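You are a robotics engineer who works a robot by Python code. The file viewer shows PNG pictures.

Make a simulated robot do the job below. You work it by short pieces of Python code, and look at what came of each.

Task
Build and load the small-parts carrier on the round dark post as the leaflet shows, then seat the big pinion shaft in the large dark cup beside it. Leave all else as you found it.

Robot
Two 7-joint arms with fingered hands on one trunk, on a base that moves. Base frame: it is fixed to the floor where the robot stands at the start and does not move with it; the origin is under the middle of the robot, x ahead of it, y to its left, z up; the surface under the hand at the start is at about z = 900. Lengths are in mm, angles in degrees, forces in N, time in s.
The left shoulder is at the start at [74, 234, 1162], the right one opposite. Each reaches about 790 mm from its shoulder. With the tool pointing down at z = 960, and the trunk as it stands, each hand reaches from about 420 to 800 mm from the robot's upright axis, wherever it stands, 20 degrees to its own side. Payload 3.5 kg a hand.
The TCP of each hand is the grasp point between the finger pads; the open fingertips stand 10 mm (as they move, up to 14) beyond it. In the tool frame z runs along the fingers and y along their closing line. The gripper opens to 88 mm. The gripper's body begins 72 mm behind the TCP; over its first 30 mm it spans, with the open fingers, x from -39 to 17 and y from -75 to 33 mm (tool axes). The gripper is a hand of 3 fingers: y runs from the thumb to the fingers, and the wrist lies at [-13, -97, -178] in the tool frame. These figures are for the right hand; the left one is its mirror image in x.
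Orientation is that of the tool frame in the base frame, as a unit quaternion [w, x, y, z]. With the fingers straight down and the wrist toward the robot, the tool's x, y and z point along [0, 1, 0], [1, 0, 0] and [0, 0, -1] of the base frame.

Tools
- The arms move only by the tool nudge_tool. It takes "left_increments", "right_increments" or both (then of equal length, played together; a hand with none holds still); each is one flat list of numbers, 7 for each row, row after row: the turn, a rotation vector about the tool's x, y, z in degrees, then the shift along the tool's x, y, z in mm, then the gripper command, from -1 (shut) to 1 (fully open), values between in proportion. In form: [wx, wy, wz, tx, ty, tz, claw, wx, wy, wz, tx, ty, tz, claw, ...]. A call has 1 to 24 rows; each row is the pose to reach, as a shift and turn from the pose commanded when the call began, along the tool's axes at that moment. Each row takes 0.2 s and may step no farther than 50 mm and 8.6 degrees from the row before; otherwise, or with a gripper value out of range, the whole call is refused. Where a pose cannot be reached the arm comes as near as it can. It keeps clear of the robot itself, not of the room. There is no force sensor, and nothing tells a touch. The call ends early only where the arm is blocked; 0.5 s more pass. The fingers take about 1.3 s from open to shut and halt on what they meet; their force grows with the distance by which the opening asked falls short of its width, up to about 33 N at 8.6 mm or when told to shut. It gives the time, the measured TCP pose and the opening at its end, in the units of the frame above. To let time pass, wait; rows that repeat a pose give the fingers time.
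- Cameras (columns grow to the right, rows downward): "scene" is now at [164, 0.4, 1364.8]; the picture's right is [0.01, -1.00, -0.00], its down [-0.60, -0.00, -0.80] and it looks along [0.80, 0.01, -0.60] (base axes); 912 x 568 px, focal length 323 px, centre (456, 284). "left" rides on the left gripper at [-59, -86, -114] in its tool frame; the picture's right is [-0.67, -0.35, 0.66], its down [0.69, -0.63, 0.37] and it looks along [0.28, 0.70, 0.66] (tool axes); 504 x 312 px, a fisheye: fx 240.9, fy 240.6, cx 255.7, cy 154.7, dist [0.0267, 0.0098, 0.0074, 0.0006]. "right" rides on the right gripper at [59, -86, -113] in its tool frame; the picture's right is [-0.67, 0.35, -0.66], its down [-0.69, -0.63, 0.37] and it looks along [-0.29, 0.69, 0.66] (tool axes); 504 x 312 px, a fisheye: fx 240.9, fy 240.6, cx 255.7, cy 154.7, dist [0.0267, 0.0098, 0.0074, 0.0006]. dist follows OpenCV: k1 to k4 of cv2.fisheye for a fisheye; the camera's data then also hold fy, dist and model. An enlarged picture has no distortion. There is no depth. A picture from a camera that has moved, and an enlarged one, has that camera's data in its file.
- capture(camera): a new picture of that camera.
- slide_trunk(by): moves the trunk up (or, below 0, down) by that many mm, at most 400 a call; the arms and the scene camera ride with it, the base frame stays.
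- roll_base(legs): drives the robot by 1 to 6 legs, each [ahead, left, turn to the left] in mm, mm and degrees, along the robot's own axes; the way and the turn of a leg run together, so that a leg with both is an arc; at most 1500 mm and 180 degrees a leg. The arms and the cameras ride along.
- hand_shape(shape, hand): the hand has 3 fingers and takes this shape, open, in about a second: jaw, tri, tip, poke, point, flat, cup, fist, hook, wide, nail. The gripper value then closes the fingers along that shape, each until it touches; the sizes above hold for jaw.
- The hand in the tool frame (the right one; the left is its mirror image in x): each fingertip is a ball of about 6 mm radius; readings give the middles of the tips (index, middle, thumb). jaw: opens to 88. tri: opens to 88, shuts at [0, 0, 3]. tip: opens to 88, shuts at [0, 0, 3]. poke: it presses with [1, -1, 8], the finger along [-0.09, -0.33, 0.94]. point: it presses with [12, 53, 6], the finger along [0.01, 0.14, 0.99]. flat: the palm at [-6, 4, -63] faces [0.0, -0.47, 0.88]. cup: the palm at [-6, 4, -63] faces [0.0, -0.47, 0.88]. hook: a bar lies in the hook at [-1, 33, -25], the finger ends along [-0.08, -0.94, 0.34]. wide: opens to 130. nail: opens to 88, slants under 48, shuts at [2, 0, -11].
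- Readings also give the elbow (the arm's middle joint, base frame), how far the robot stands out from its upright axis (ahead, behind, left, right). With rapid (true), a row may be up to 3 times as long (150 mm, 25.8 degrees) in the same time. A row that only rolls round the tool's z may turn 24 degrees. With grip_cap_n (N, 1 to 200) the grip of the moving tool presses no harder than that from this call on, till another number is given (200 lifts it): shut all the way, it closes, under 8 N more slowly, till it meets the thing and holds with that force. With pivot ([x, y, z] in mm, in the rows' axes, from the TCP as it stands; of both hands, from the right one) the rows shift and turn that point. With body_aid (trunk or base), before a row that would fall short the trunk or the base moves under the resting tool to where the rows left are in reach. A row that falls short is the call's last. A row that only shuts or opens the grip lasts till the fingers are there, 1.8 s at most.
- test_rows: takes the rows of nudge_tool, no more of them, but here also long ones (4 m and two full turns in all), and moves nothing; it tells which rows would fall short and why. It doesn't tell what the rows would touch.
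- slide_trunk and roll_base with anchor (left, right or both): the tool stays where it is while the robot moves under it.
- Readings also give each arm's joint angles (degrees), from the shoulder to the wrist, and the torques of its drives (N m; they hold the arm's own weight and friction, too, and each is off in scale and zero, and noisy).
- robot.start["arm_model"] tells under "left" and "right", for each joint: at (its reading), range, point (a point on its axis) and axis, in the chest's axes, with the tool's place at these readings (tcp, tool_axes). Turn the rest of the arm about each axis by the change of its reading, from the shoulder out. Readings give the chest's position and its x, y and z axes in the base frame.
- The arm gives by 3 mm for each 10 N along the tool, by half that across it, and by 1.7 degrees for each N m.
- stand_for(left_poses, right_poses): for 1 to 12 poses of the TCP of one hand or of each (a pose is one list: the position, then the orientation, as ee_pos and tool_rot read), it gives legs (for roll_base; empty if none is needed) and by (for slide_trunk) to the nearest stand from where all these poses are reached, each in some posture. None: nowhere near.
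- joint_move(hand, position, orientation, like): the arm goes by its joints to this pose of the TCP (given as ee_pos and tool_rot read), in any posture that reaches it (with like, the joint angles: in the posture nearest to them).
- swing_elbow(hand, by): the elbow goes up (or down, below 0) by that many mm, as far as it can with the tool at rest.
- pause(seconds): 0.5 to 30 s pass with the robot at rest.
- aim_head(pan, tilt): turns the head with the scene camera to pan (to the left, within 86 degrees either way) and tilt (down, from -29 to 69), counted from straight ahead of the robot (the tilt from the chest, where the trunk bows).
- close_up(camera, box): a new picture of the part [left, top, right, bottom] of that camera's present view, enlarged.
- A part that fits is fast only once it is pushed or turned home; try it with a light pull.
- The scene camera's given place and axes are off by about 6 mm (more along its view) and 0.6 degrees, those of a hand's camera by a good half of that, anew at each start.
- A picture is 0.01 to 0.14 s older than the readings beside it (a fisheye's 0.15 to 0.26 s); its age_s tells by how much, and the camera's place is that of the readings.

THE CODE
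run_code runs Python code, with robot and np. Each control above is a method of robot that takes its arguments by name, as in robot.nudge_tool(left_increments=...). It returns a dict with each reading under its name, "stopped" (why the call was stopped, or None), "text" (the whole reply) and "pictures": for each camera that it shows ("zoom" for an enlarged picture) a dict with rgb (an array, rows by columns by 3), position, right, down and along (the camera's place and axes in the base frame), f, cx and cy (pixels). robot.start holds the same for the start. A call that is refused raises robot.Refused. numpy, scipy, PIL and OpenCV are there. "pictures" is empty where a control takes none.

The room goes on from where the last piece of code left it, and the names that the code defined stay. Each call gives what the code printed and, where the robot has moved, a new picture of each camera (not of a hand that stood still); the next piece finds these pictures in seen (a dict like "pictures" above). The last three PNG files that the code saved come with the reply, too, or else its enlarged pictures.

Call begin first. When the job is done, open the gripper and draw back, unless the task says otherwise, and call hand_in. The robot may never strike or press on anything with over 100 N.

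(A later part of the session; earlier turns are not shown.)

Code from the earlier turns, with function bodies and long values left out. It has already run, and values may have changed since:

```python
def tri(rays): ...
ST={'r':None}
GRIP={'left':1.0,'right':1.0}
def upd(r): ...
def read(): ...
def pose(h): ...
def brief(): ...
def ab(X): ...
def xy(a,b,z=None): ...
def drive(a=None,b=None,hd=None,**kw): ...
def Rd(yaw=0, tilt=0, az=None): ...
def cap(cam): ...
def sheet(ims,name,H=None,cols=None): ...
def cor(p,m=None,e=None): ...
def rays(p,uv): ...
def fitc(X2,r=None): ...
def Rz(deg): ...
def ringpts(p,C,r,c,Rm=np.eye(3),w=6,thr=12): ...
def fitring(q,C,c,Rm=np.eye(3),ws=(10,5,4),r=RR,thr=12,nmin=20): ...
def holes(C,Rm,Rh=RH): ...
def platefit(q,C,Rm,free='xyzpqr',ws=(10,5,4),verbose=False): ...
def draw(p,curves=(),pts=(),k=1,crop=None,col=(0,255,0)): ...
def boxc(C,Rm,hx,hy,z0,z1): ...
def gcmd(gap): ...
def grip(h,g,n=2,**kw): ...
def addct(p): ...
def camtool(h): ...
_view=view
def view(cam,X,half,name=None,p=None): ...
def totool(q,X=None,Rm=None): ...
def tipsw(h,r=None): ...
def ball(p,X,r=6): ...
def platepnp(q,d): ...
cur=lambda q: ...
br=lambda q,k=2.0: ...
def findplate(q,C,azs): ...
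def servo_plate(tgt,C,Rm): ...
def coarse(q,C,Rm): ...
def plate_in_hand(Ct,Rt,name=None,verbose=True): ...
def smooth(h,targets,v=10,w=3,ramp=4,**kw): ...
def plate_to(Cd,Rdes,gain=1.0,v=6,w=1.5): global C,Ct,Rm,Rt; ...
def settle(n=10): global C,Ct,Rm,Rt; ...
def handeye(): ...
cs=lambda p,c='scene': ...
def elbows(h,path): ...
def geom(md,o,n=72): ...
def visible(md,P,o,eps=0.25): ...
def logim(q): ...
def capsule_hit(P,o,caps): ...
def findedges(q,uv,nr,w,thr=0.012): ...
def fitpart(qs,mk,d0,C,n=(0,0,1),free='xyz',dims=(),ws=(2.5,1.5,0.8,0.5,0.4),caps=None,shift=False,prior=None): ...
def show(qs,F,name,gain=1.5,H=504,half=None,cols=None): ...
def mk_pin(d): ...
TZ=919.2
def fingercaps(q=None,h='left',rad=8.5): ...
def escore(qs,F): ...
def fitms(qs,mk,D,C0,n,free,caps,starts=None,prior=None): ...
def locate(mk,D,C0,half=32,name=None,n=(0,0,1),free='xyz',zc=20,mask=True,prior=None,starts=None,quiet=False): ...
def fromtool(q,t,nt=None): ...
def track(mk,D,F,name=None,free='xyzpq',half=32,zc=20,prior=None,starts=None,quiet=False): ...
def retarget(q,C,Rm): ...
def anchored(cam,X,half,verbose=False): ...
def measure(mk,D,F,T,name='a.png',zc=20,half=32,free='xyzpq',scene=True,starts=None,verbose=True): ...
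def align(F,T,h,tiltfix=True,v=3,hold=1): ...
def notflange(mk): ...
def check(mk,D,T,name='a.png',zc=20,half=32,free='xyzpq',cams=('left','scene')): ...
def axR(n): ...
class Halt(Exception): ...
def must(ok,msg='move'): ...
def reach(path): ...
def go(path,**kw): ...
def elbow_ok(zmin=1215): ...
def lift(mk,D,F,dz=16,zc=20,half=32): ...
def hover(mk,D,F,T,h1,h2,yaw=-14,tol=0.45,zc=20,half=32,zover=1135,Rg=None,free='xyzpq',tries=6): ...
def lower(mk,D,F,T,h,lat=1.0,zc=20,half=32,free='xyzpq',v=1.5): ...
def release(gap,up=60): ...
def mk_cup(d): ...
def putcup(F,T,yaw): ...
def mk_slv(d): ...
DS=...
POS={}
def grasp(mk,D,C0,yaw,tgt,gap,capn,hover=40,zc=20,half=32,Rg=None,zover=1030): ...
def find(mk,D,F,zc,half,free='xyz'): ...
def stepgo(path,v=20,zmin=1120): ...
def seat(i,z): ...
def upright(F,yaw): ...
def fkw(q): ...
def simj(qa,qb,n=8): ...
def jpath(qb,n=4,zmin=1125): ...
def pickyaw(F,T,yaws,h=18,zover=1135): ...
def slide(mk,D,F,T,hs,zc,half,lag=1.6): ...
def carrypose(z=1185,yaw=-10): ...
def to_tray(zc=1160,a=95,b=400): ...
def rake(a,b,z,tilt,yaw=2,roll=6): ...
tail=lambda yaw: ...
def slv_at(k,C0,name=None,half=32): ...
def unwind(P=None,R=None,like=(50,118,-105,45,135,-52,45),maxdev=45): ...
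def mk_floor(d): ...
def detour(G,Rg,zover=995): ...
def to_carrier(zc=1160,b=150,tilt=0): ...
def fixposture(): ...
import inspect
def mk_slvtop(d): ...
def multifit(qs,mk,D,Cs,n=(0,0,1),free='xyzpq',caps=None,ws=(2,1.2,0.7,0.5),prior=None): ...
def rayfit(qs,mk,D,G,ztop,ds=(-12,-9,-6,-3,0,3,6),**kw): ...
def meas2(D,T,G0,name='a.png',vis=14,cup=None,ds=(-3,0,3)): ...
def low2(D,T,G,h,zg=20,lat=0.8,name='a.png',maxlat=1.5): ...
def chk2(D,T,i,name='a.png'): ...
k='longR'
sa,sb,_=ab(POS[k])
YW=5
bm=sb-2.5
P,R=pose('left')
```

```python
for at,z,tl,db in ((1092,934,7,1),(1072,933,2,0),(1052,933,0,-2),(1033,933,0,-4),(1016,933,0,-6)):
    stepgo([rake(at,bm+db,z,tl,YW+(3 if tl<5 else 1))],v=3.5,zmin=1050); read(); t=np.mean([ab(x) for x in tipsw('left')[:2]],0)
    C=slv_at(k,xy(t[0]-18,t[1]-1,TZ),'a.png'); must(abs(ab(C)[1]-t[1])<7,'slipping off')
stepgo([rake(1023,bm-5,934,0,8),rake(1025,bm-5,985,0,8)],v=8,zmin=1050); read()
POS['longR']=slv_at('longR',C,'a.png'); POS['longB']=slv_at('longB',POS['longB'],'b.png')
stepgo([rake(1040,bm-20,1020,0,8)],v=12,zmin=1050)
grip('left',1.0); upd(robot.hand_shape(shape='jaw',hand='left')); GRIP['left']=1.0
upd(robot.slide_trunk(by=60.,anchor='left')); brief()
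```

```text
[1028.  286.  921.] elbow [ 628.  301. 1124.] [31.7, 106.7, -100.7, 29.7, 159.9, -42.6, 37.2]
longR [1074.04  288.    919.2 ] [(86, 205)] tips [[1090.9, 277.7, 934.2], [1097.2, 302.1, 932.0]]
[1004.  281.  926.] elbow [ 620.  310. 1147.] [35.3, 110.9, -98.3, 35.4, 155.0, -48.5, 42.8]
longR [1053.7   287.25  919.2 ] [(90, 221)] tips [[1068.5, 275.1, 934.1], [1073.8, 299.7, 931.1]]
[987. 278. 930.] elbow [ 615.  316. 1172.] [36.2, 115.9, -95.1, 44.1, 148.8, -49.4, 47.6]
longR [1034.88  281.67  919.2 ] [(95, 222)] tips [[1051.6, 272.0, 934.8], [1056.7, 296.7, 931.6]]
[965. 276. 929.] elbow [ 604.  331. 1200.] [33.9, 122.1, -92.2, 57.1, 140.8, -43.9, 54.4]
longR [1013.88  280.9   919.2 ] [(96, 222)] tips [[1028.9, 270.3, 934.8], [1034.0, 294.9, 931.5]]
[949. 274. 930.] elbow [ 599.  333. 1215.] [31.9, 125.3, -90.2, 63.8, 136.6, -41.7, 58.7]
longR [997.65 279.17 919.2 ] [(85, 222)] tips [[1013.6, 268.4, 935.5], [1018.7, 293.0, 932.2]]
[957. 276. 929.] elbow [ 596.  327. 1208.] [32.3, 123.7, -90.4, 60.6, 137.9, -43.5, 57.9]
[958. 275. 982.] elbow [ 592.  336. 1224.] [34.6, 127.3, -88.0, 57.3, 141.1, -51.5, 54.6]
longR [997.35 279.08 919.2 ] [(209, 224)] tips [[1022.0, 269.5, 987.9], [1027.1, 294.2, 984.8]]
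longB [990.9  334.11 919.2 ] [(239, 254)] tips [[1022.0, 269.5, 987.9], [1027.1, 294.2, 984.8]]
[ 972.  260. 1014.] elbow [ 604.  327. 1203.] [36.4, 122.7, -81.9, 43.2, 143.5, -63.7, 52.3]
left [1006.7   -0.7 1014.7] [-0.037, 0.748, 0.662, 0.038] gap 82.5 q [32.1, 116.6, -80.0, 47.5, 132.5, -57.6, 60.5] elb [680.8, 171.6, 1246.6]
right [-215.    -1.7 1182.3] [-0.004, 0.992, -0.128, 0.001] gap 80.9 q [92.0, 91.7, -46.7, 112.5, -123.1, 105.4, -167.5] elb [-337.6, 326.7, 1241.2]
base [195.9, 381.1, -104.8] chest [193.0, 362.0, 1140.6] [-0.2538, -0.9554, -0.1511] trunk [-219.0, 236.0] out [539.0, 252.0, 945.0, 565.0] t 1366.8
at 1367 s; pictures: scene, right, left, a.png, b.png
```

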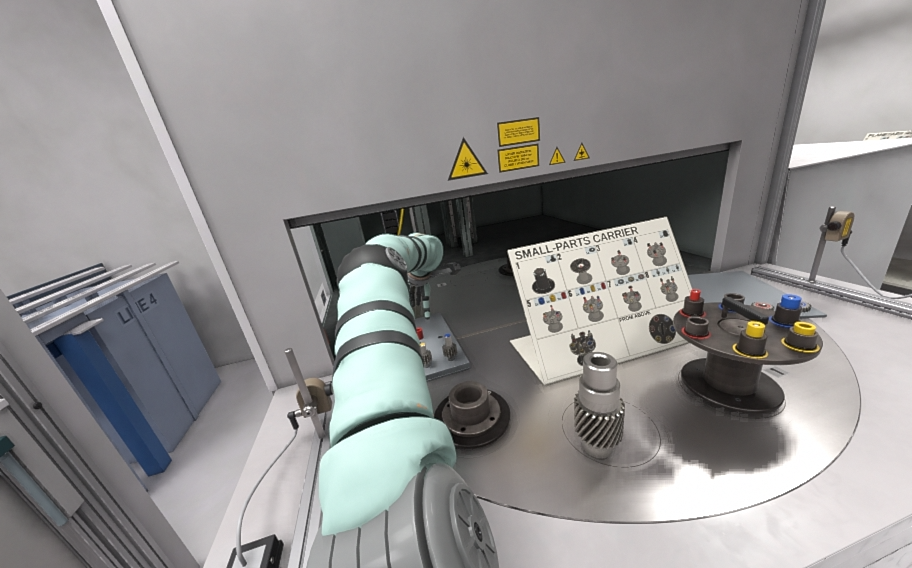

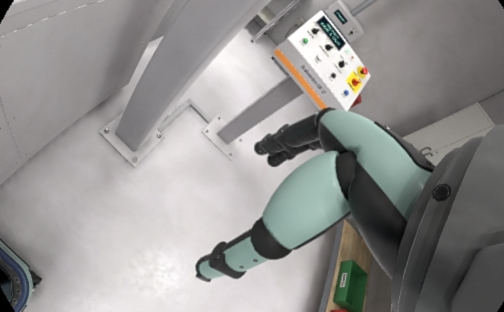

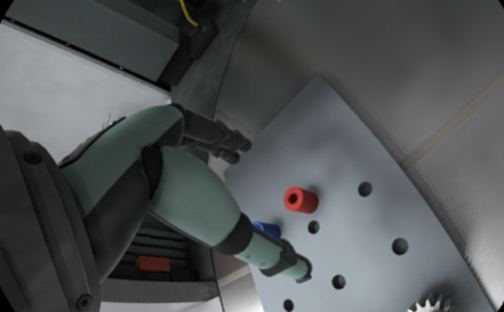

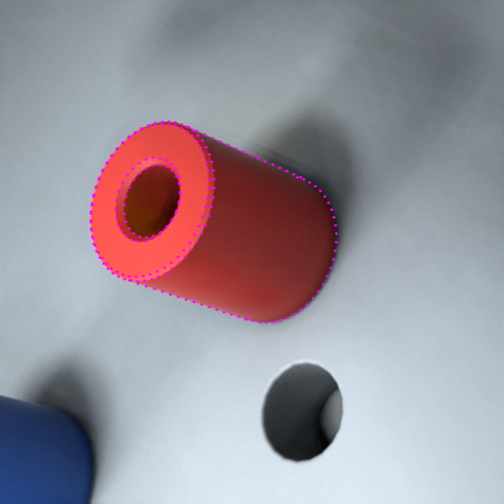

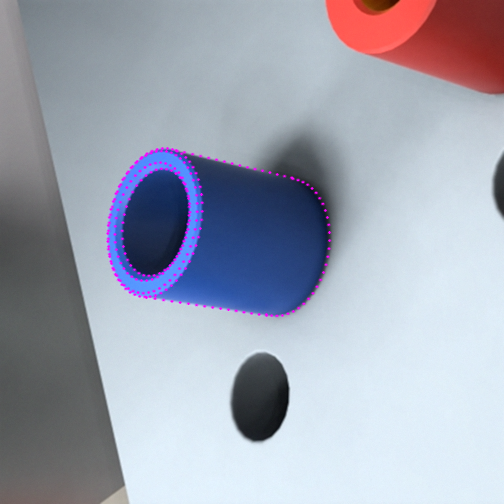

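```python
k='longR'; D=DS[k]
F=grasp(mk_slv,D,POS[k],0,(2,-0.7,25.5),32,4,zc=14,half=26,Rg=Rd(0,1),zover=995,hover=35); print(ST['r']['left_joint angles'])
F=lift(mk_slv,D,F,zc=14,half=26); print(ST['r']['left_fingertips'])
to_carrier(); F=track(mk_slv,D,F,zc=14,half=26)
T=seat(3,5.8); Rg=pickyaw(F,T,(10,0,-10),h=21)
F=hover(mk_slv,D,F,T,29,20.5,Rg=Rg,zc=14,half=26,tol=0.4); print(ST['r']['left_joint angles'])
```

```text
part [999.2  280.17 919.2 ] n [0. 0.] in tool [ 1.98 -0.94 61.27] [-0.04  1.39] med 0.04 sc 0.164 [(166, 178)]
part [997.68 279.05 919.2 ] n [-0.07  0.07] in tool [ 2.32 -0.43 36.61] [-0.04  1.39] med 0.03 sc 0.170 [(176, 182)] gap 32.2
part [998.15 278.11 919.18] n [-0.01  0.02] in tool [ 2.35 -1.97 26.36] [-0.04  1.39] med 0.03 sc 0.167 [(186, 196)] gap 32.2
part [997.97 279.53 919.54] n [0.07 0.02] in tool [ 1.69 -0.29 25.3 ] [-0.04  1.39] med 0.04 sc 0.168 [(195, 203)] gap 32.2
part [996.15 280.15 919.47] n [ 0.54 -0.37] in tool [ 2.33 -2.11 25.32] [-0.44  1.85] med 0.03 sc 0.162 [(153, 162)] gap 16.3
[30.7, 109.2, -99.4, 42.6, 162.6, -34.8, 29.2]
part [996.86 278.88 934.92] n [ 0.68 -1.05] in tool [ 2.63 -2.26 25.32] [-1.14  2.05] med 0.03 sc 0.170 [(151, 162)] gap 16.3
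[[-5.1, 12.2, 3.9], [9.5, 12.6, 2.5], [0.2, -17.4, 2.6]]
[ 994.  278. 1005.] elbow [ 612.  348. 1239.] [33.1, 115.5, -94.8, 43.3, 157.8, -42.7, 32.9]
[ 931.  206. 1044.] elbow [ 587.  363. 1297.] [30.1, 128.0, -76.6, 65.4, 138.7, -43.2, 43.7]
[ 850.  184. 1078.] elbow [ 539.  373. 1353.] [23.2, 142.6, -68.6, 87.5, 132.5, -40.5, 58.8]
[ 751.  139. 1103.] elbow [ 520.  410. 1364.] [36.5, 147.0, -57.6, 105.9, 116.0, -61.3, 91.4]
[ 679.   90. 1159.] elbow [ 559.  409. 1328.] [50.1, 136.5, -40.7, 107.3, 122.5, -98.8, 112.6]
drive [] now a,b [ 62.75 149.85] -104.7 t 1406.7
part [ 649.79 -176.22 1133.56] n [-0.48 -1.69] in tool [ 2.69 -1.42 25.69] [-1.76 -0.28] med 0.03 sc 0.161 [(143, 162)] gap 17.2
yaw 10
 hand only: off [-0.07  1.26 26.87] n [1.8  0.88] [(144, 157)]
 off [ 0.15  1.37 26.58] n [1.73 1.01] in tool [ 3.35 -1.77 25.96] [-1.08  1.47] med 0.05 [(141, 154), (135, 162)] gap 15.0
 hand only: off [ 0.27 -0.39 21.96] n [-0.67  0.02] [(132, 145)]
 off [ 0.85  0.15 20.66] n [-0.3   0.26] in tool [ 3.43 -1.06 27.08] [-0.62  1.88] med 0.14 [(106, 134), (101, 154)] gap 15.0
 hand only: off [-1.31  0.48 22.05] n [-0.68 -0.99] [(150, 164)]
 off [-0.78  0.99 20.84] n [-0.22 -0.69] in tool [ 4.3  -1.12 26.78] [-1.52  1.68] med 0.09 [(121, 150), (116, 153)] gap 14.9
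 hand only: off [-0.57 -1.15 21.85] n [-0.72 -0.96] [(141, 160)]
 off [-0.72 -1.   21.43] n [ 0.22 -0.81] in tool [ 4.13 -1.71 26.07] [-1.79  2.1 ] med 0.09 [(135, 152), (120, 162)] gap 14.4
 hand only: off [ 0.1  -0.04 21.2 ] n [-0.02 -1.1 ] [(144, 161)]
 off [ 0.55  0.43 20.16] n [ 0.42 -0.9 ] in tool [ 4.24 -1.49 26.52] [-1.92  2.27] med 0.08 [(129, 150), (129, 159)] gap 15.0
 hand only: off [ 0.23  0.2  21.06] n [-0.71 -1.14] [(142, 162)]
 off [ 0.77  0.67 19.98] n [-0.46 -0.9 ] in tool [ 4.43 -1.25 26.63] [-1.77  1.36] med 0.10 [(124, 149), (136, 163)] gap 14.5
 hand only: off [-0.88 -0.52 21.39] n [-1.63 -1.4 ] [(138, 162)]
 off [-0.36 -0.01 20.19] n [-1.14 -1.12] in tool [ 4.38 -0.76 26.94] [-1.82  0.78] med 0.09 [(118, 147), (120, 157)] gap 13.2
[26.7, 135.4, -22.8, 121.4, 128.8, -106.8, 157.1]
at 1457 s; pictures: scene, right, left, b.png, a.png
```

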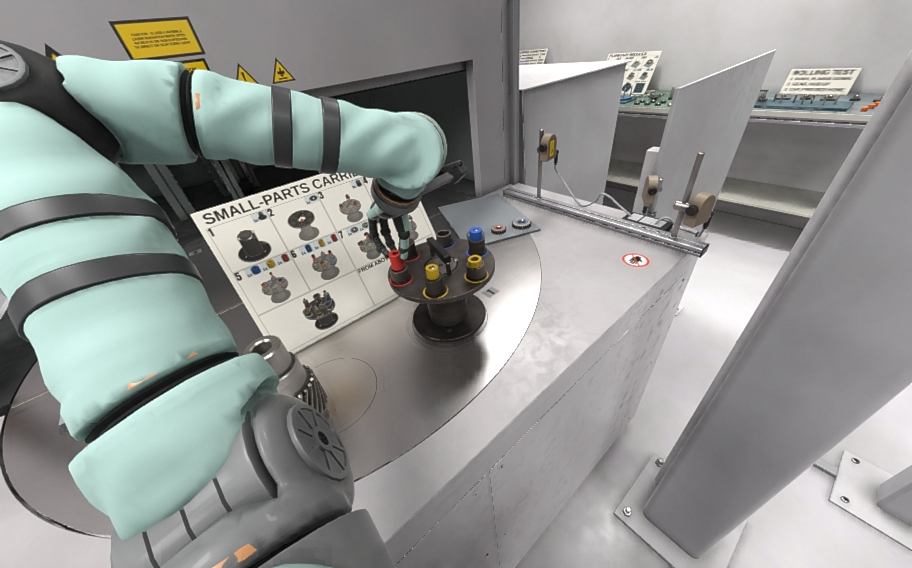

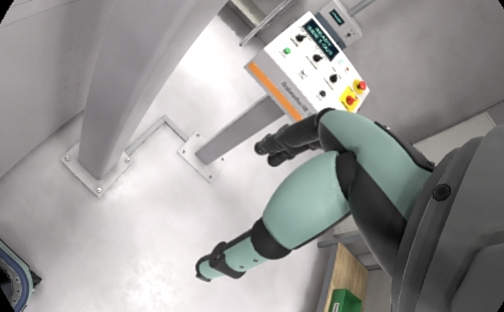

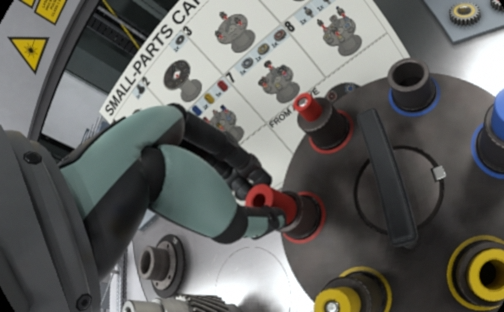

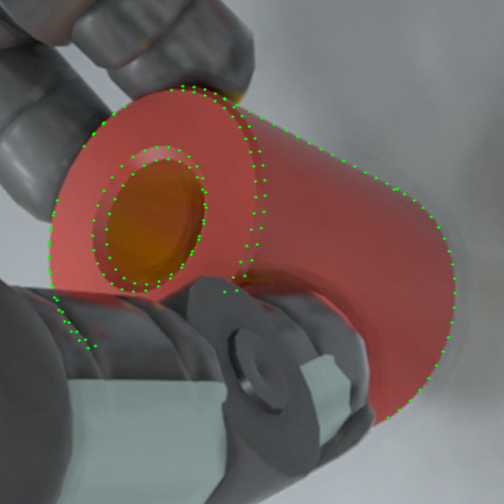

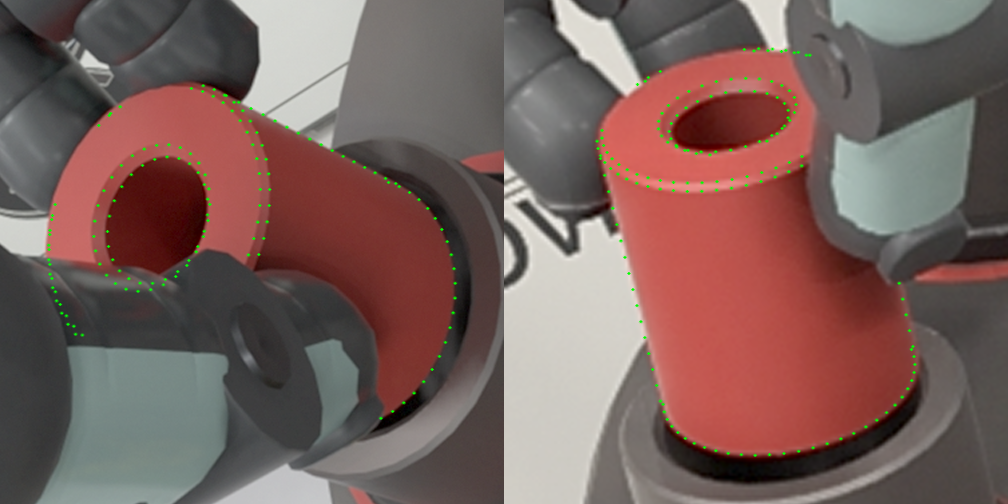

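```python
for kk in ('longR','longB'):
    s=11.34/DS[kk]['rb']; DS[kk]=dict(DS[kk],rb=11.34,ri=DS[kk]['ri']*s,hb=28.25)
D=DS[k]
def insert2(D,T,G,hs,lag=1.8):
    for h in hs:
        t0=G['t'].copy(); G=low2(D,T,G,h,lat=0.7,maxlat=1.0)
        must(G['inl'][0][0]>0.55*G['inl'][0][1] and G['inl'][1][0]>0.5*G['inl'][1][1],'poor fit')
        must((G['C']-T)[2]<h+lag or abs(G['t'][2]-t0[2])<0.7,'held up')
    return G
G=meas2(D,T,F,'b.png',vis=20,ds=(-1.5,0,1.5))
must(np.linalg.norm((G['C']-T)[:2])<0.8,'recentre')
G=insert2(D,T,G,(15.5,11,5.5))
```

```text
off [-0.61  0.02 20.19] n [-0.86 -1.18] [(97, 126), (93, 125)] med 0.08 top [-1.03 -0.56 48.43] in tool [ 4.45 -1.   26.84]
off [-0.02  0.36 15.58] n [-1.63 -1.39] [(106, 122), (75, 121)] med 0.09 top [-0.83 -0.33 43.81] in tool [ 4.54 -0.53 26.99]
off [-0.17 -0.78 11.08] n [-0.52  0.06] [(111, 125), (71, 124)] med 0.09 top [-0.42 -0.74 39.32] in tool [ 4.03 -1.17 26.82]
off [-0.26 -0.06  5.23] n [ 0.57 -0.66] [(122, 143), (113, 138)] med 0.07 top [ 0.02 -0.39 33.47] in tool [ 4.22 -2.17 25.45]
at 1481 s; pictures: scene, left, b.png, a.png
```

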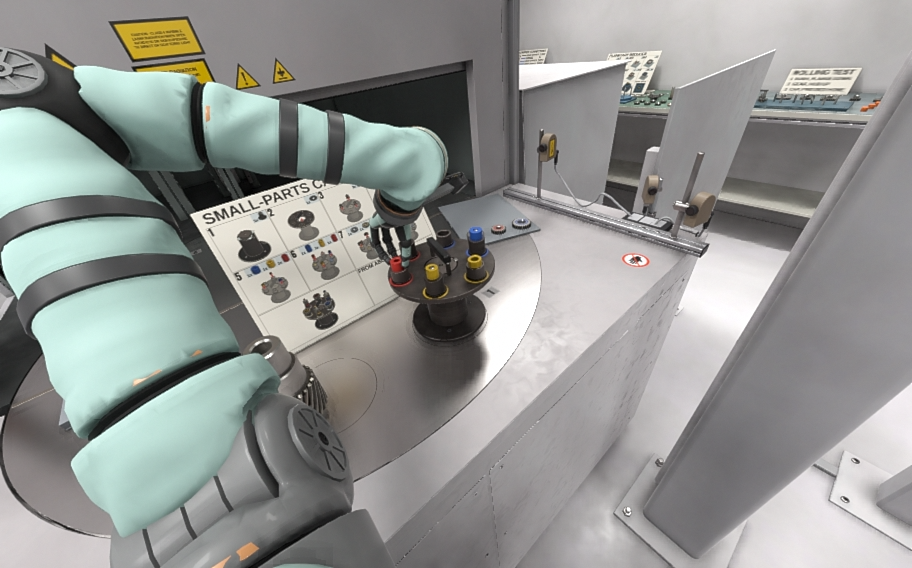

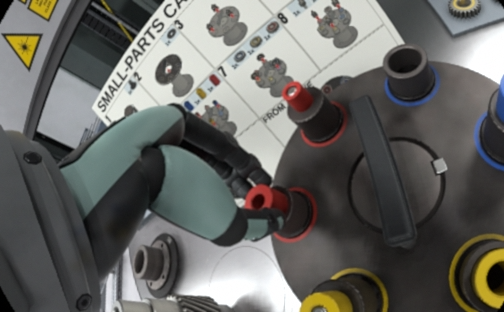

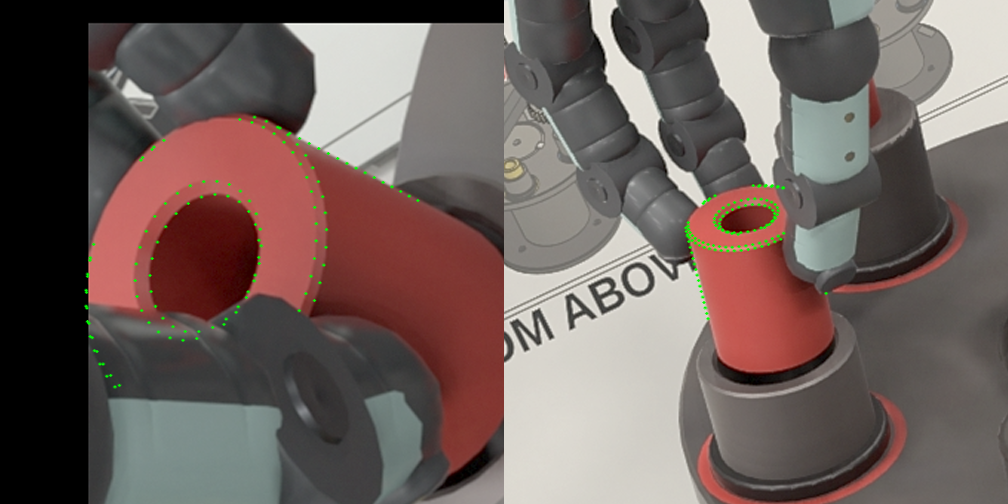

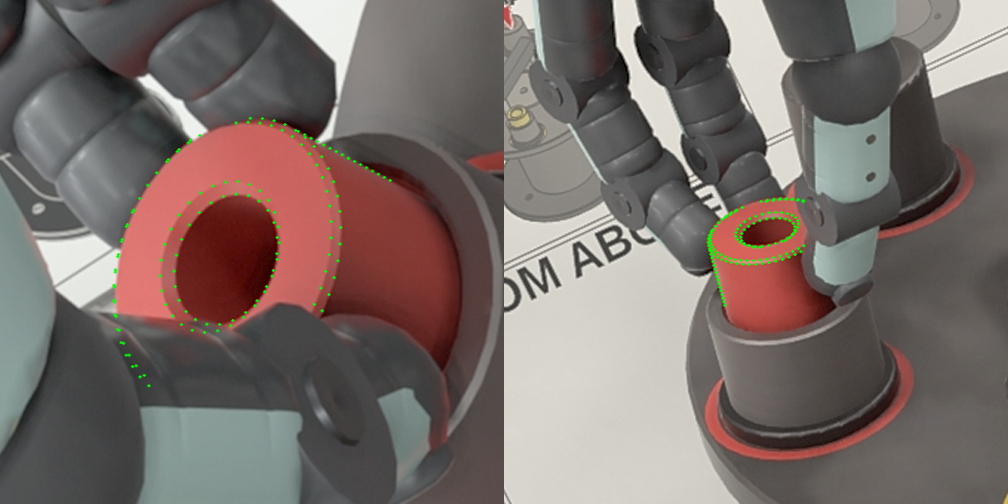

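```python
release(32,45); G=chk2(D,T,3,'c.png')
must(abs((G['C']-T)[2])<1.2,'not down')
to_tray(a=88,b=470)
k='longB'; D=DS[k]
Rg=Rd(0,1); G_=POS[k]-Rg@np.array([1.5,-0.7,25.5]); print(reach([(np.r_[G_[:2],995],Rg),(G_,Rg)]))
F=grasp(mk_slv,D,POS[k],0,(1.5,-0.7,25.0),32,4,zc=14,half=26,Rg=Rg,zover=995,hover=35); print(ST['r']['left_joint angles'])
F=lift(mk_slv,D,F,zc=14,half=26); print(ST['r']['left_fingertips'])
```

```text
sleeve off [-0.09 -0.87 -0.17] [0.32 0.28] [(169, 179), (161, 193)] top 33.88081805090792
cup off [-0.07 -0.44  0.14] [0.38 0.07] [(229, 334), (233, 339)]
drive [] now a,b [ 93.39 471.74] -105.4 t 1502.0
[74.5, 137.2, -94.5, 83.3, 106.0, -60.9, 69.6] [ 580.35  504.7  1277.7 ]
True
part [993.1  334.71 919.2 ] n [0. 0.] in tool [ 6.08  1.79 59.58] [-0.09  0.87] med 0.03 sc 0.162 [(168, 189)]
part [991.34 335.05 918.55] n [0.04 0.06] in tool [ 0.27 -1.09 37.76] [-0.09  0.87] med 0.03 sc 0.164 [(204, 219)] gap 27.9
part [992.02 335.84 917.96] n [-0.08  0.03] in tool [ 2.01  0.48 25.29] [-0.09  0.87] med 0.03 sc 0.166 [(226, 236)] gap 27.9
part [992.13 334.94 918.24] n [-0.2   0.05] in tool [ 1.78 -0.33 24.46] [-0.09  0.87] med 0.03 sc 0.165 [(223, 235)] gap 27.9
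part [990.89 335.23 919.07] n [0.33 0.23] in tool [ 2.1  -1.45 23.89] [0.08 1.4 ] med 0.04 sc 0.150 [(178, 200)] gap 9.7
[61.2, 108.9, -131.3, 42.5, 165.1, -33.8, 26.5]
part [992.74 335.87 934.39] n [ 0.64 -0.67] in tool [ 2.94 -0.65 24.77] [-0.85  1.46] med 0.03 sc 0.153 [(189, 211)] gap 10.9
[[-4.9, 12.8, 5.3], [9.1, 14.7, 4.3], [1.0, -16.9, 2.8]]
at 1531 s; pictures: scene, right, left, c.png, a.png, b.png
```

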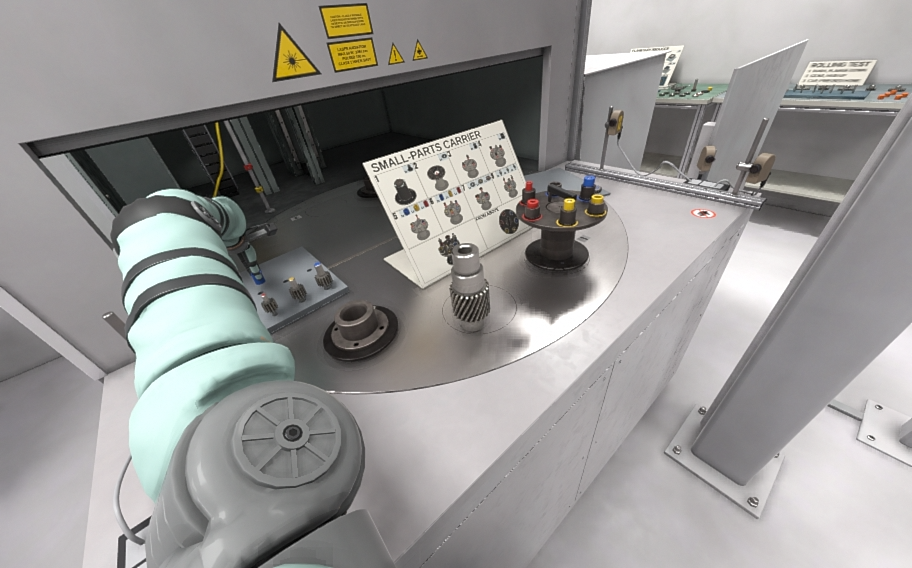

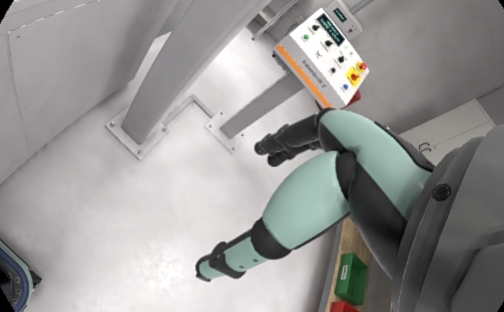

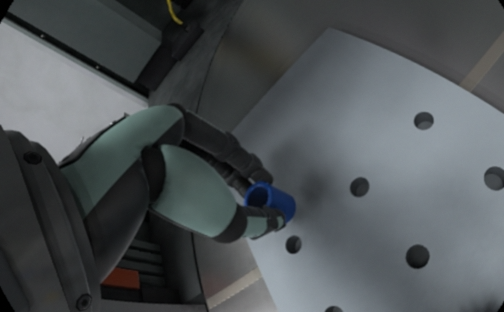

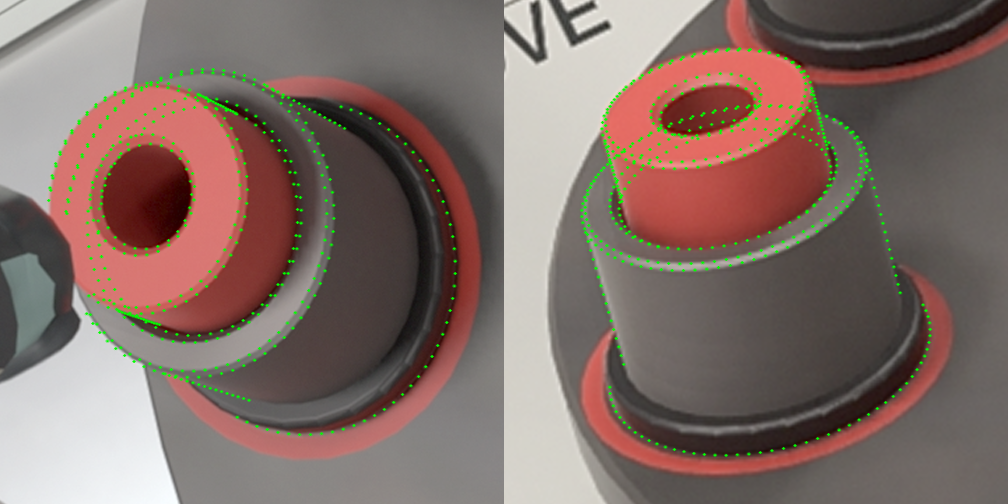

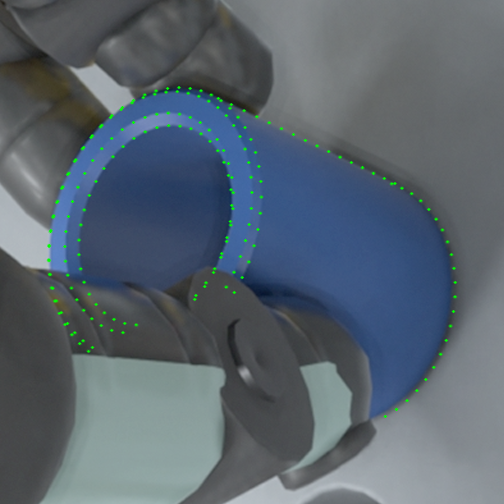

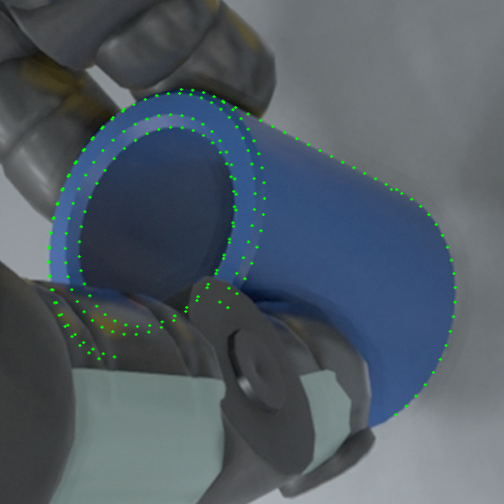

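```python
to_carrier(); F=track(mk_slv,D,F,zc=14,half=26)
T=seat(1,5.8); Rg=pickyaw(F,T,(15,5,-5,-15),h=21)
F=hover(mk_slv,D,F,T,29,20.5,Rg=Rg,zc=14,half=26,tol=0.45); print(ST['r']['left_joint angles'])
```

```text
[ 991.  332. 1006.] elbow [ 615.  416. 1236.] [66.6, 116.8, -117.7, 43.3, 144.5, -45.5, 37.5]
[ 928.  262. 1044.] elbow [ 593.  447. 1279.] [56.7, 127.0, -89.5, 65.9, 122.6, -50.8, 52.5]
[ 850.  235. 1075.] elbow [ 562.  472. 1317.] [49.9, 137.6, -76.3, 87.6, 114.1, -56.4, 72.4]
[ 752.  195. 1106.] elbow [ 543.  481. 1338.] [50.0, 142.8, -61.7, 105.1, 113.4, -72.4, 94.3]
[ 680.  143. 1160.] elbow [ 560.  460. 1332.] [48.8, 136.8, -40.3, 106.5, 122.3, -97.5, 111.5]
drive [] now a,b [ 61.43 149.39] -104.7 t 1547.8
part [ 657.17 -168.84 1134.5 ] n [ 0.74 -3.96] in tool [ 4.7  -0.36 25.06] [-3.9   1.51] med 0.03 sc 0.148 [(151, 183)] gap 10.2
yaw 15
 hand only: off [ 0.62  1.04 28.99] n [1.   0.17] [(147, 182)]
 off [ 0.26  0.73 29.42] n [0.98 0.21] in tool [ 4.3  -1.1  24.12] [-3.95  2.22] med 0.08 [(157, 187), (126, 193)] gap 9.7
 hand only: off [-0.22  0.07 20.69] n [0.28 0.05] [(156, 185)]
 off [-0.42 -0.07 20.87] n [0.32 0.06] in tool [ 4.35 -1.05 24.18] [-4.    2.18] med 0.07 [(153, 187), (134, 195)] gap 9.7
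[-31.1, 138.6, 24.8, 83.5, 129.0, -104.1, 150.5]
at 1566 s; pictures: scene, right, left, a.png
```

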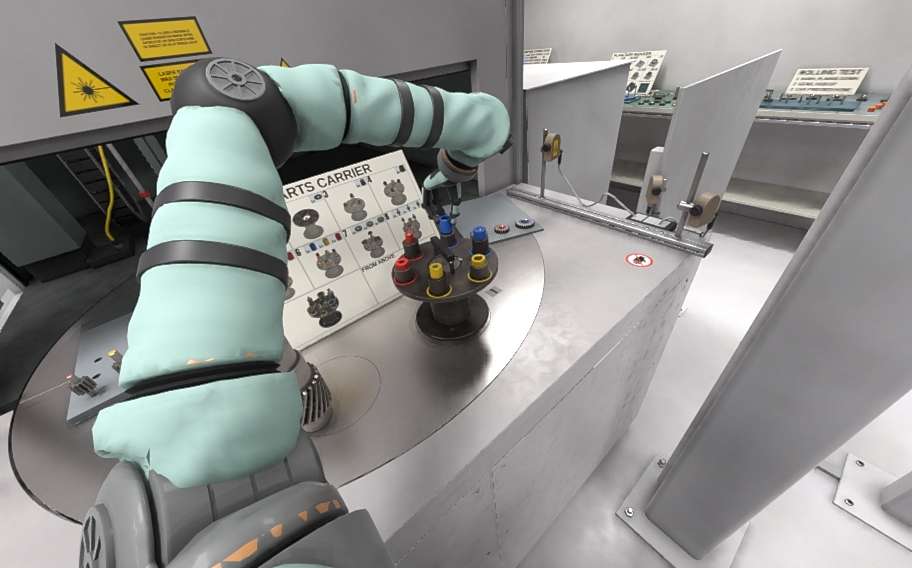

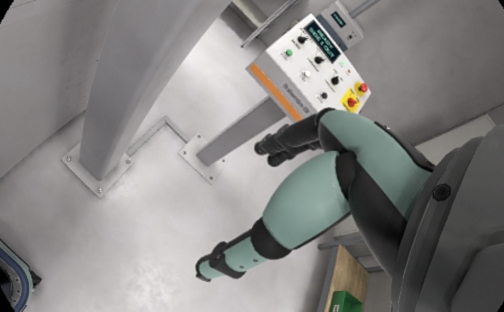

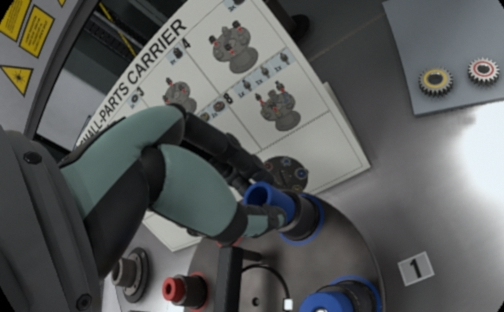

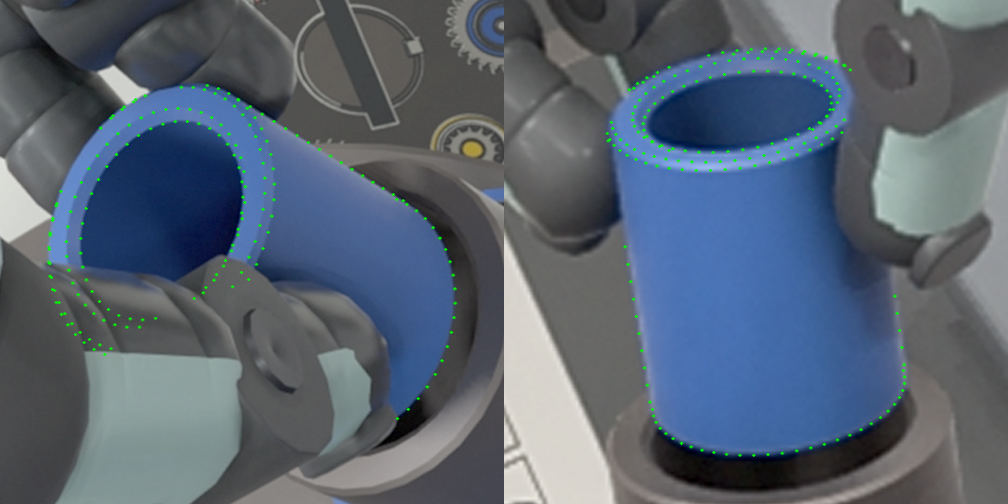

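```python
G=meas2(D,T,F,'b.png',vis=20,ds=(-1.5,0,1.5))
must(np.linalg.norm((G['C']-T)[:2])<0.8,'recentre')
G=insert2(D,T,G,(15.5,11,6.5))
release(32,45); G=chk2(D,T,1,'c.png')
```

```text
off [-0.48 -0.09 20.84] n [0.44 0.09] [(126, 166), (103, 158)] med 0.08 top [-0.26 -0.04 49.09] in tool [ 4.35 -1.09 24.2 ]
off [-0.62  0.42 15.07] n [0.27 0.03] [(139, 167), (99, 154)] med 0.06 top [-0.48  0.43 43.32] in tool [ 4.35 -1.05 24.16]
off [ 0.52 -0.11 11.03] n [ 0.48 -0.38] [(142, 168), (102, 155)] med 0.07 top [ 0.76 -0.29 39.28] in tool [ 4.54 -1.1  24.12]
off [-0.67 -0.79  6.54] n [ 0.24 -1.2 ] [(144, 171), (113, 156)] med 0.06 top [-0.55 -1.39 34.78] in tool [ 4.83 -0.87 24.02]
sleeve off [-0.68 -0.59 -0.17] [0.9  0.78] [(171, 183), (138, 216)] top 33.88187927238914
cup off [-0.3  -0.38  0.05] [0.52 0.55] [(211, 310), (181, 337)]
at 1599 s; pictures: scene, left, b.png, a.png, c.png
```

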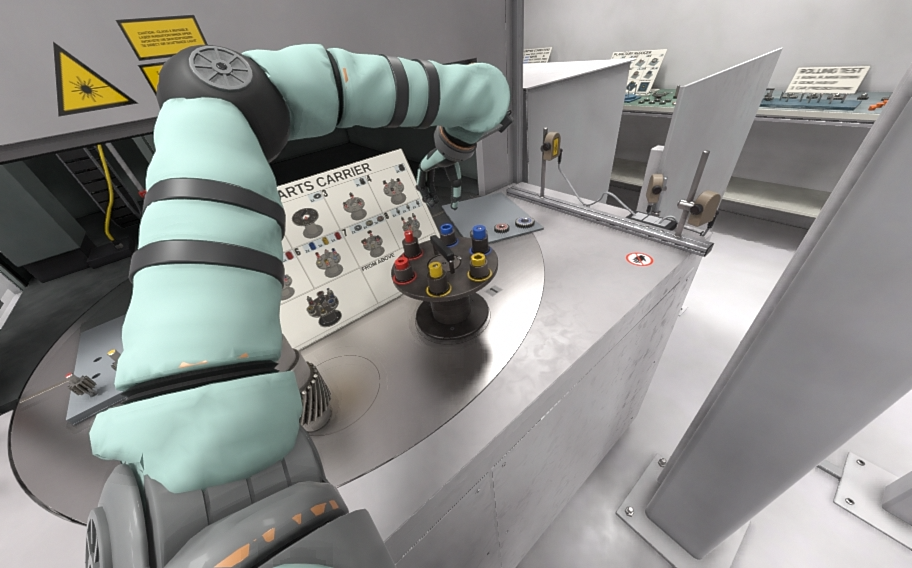

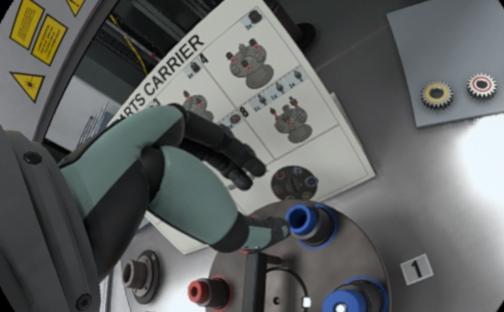

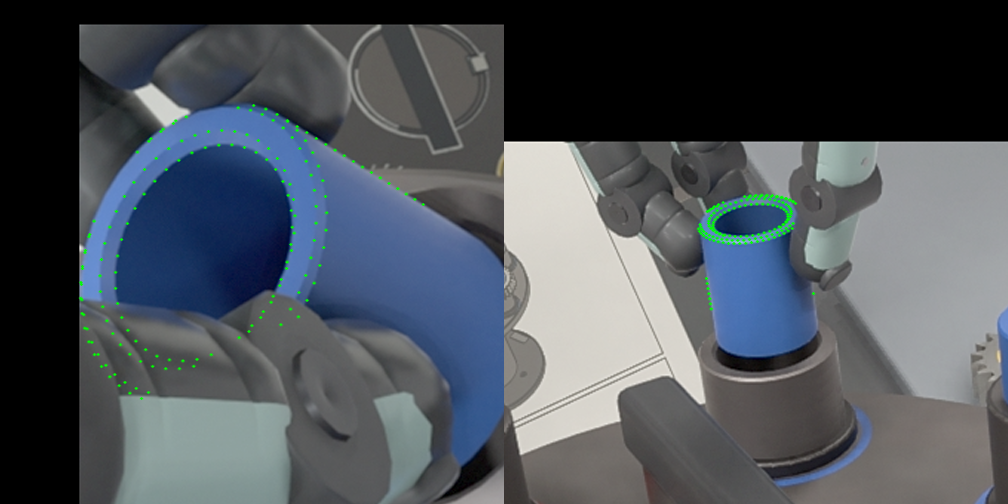

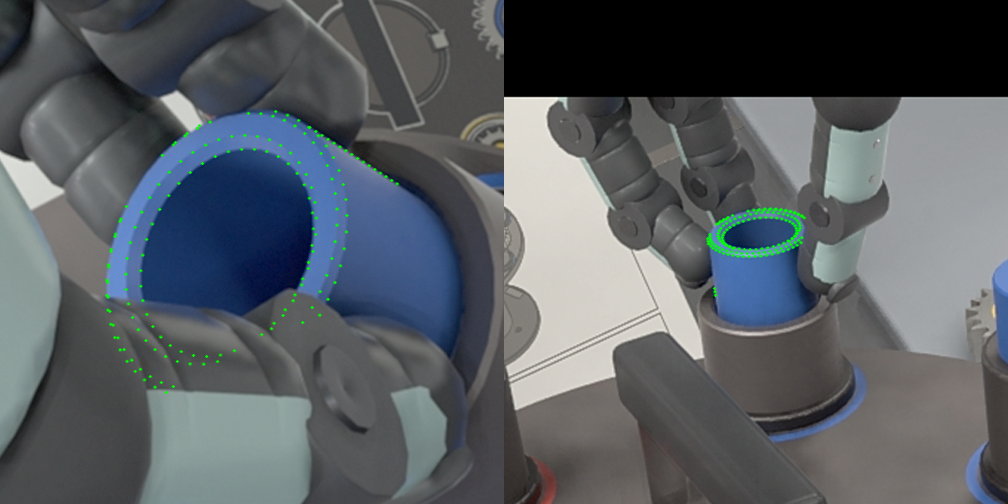

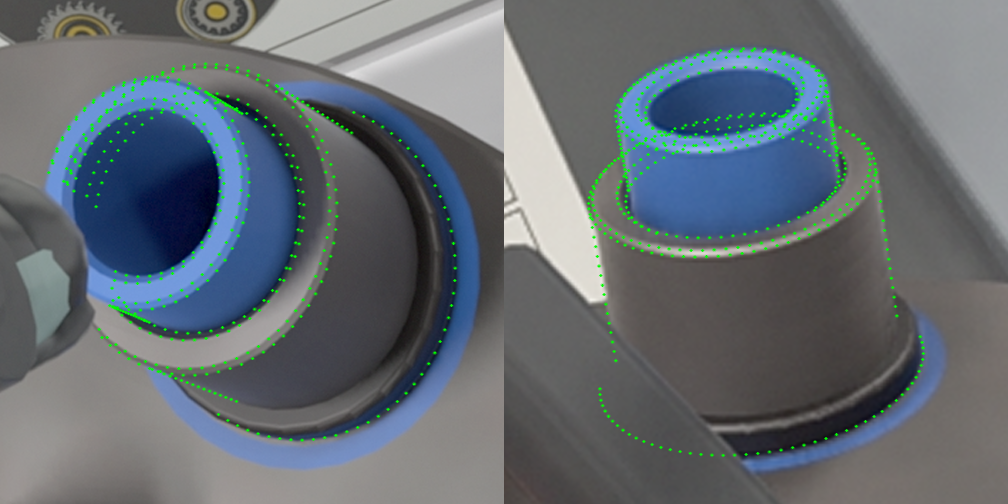

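```python
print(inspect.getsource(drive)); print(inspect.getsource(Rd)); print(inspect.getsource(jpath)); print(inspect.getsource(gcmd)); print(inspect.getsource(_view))
P=ab(pose('left')[0]); go([(xy(P[0],P[1],1185),None),carrypose(1185)],v=30); fixposture(); read(); brief()
drive(57,-60,-105); robot.aim_head(pan=40,tilt=35); read()
```

```text
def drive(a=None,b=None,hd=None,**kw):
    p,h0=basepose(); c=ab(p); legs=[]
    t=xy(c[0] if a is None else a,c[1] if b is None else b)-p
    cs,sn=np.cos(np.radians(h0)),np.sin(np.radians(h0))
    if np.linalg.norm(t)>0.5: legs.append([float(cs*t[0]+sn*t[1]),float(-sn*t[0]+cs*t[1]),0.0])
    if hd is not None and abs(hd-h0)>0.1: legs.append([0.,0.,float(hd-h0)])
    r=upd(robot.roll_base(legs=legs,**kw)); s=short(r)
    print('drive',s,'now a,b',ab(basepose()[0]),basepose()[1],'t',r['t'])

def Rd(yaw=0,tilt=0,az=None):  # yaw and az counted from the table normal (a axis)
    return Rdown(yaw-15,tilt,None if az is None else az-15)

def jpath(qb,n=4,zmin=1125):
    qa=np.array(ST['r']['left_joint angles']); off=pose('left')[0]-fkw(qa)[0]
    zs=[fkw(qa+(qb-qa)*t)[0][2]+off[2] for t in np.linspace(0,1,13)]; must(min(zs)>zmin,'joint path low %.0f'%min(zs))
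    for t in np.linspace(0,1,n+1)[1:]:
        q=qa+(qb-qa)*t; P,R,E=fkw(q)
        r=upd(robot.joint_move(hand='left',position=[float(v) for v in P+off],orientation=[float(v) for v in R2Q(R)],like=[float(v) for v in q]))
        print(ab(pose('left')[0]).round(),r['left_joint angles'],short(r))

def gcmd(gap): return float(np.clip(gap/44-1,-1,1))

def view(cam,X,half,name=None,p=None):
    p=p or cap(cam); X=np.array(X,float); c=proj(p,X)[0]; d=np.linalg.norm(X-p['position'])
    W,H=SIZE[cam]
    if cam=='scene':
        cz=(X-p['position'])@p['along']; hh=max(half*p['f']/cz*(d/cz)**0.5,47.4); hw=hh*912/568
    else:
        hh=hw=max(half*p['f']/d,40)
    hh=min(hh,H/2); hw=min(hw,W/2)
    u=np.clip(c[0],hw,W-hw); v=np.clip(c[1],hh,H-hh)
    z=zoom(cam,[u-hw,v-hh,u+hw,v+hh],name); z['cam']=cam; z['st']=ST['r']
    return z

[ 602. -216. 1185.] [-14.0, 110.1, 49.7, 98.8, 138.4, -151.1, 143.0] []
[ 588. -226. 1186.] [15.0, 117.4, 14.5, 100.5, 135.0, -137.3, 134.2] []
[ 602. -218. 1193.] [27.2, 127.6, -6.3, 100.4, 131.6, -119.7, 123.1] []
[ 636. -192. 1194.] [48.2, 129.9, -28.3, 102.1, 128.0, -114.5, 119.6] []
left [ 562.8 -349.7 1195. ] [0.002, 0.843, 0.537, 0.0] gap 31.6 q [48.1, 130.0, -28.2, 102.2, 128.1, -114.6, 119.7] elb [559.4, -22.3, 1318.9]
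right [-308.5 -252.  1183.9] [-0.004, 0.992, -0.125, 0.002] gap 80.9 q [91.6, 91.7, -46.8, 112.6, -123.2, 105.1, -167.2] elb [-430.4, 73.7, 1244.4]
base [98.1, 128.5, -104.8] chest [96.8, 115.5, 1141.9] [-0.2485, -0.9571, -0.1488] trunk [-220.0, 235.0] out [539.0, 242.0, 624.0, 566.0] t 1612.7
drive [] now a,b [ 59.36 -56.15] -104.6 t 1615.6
at 1618 s; pictures: scene, right, left
```

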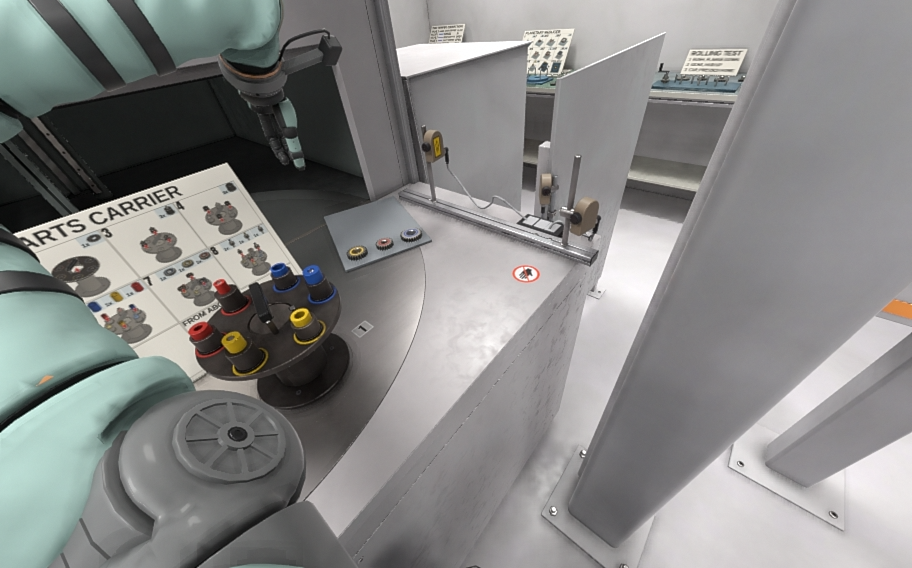

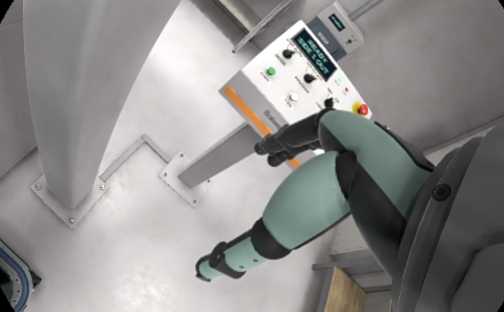

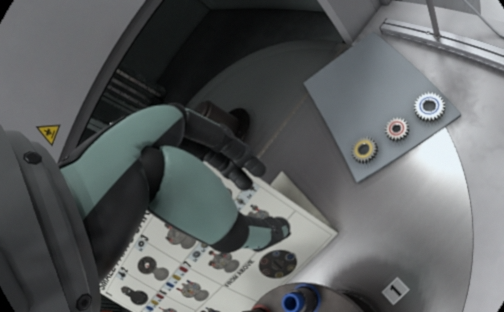

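```python
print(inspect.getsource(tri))
r1=cor(cap('right')); s1=cor(view('scene',xy(720,-570,915),130)); l1=cor(view('left',xy(720,-570,915),110))
drive(57,-130,-105); read()
r2=cor(cap('right'))
sheet([r1['rgb'],r2['rgb']],'a.png'); sheet([br(s1,1.3)],'b.png'); sheet([br(l1,1.3)],'c.png')
```

```text
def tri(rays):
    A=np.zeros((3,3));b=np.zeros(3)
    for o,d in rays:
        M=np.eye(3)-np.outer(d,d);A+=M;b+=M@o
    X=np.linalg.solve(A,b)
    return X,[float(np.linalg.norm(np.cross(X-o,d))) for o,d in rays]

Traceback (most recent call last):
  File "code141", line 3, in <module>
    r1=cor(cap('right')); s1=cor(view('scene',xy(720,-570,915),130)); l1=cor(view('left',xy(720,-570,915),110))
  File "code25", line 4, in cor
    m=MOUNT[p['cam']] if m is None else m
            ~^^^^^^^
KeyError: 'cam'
at 1620 s; pictures: none, as the robot has not moved
```

```python
r1=cap('right'); s1=cor(view('scene',xy(720,-570,915),130)); l1=cor(view('left',xy(720,-570,915),110))
drive(57,-130,-105); read()
r2=cap('right')
sheet([r1['rgb'],r2['rgb']],'a.png'); sheet([br(s1,1.3)],'b.png'); sheet([br(l1,1.3)],'c.png')
```

```text
drive [] now a,b [  58.9  -130.19] -105.0 t 1626.9
at 1628 s; pictures: scene, right, left, a.png, b.png, c.png
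```

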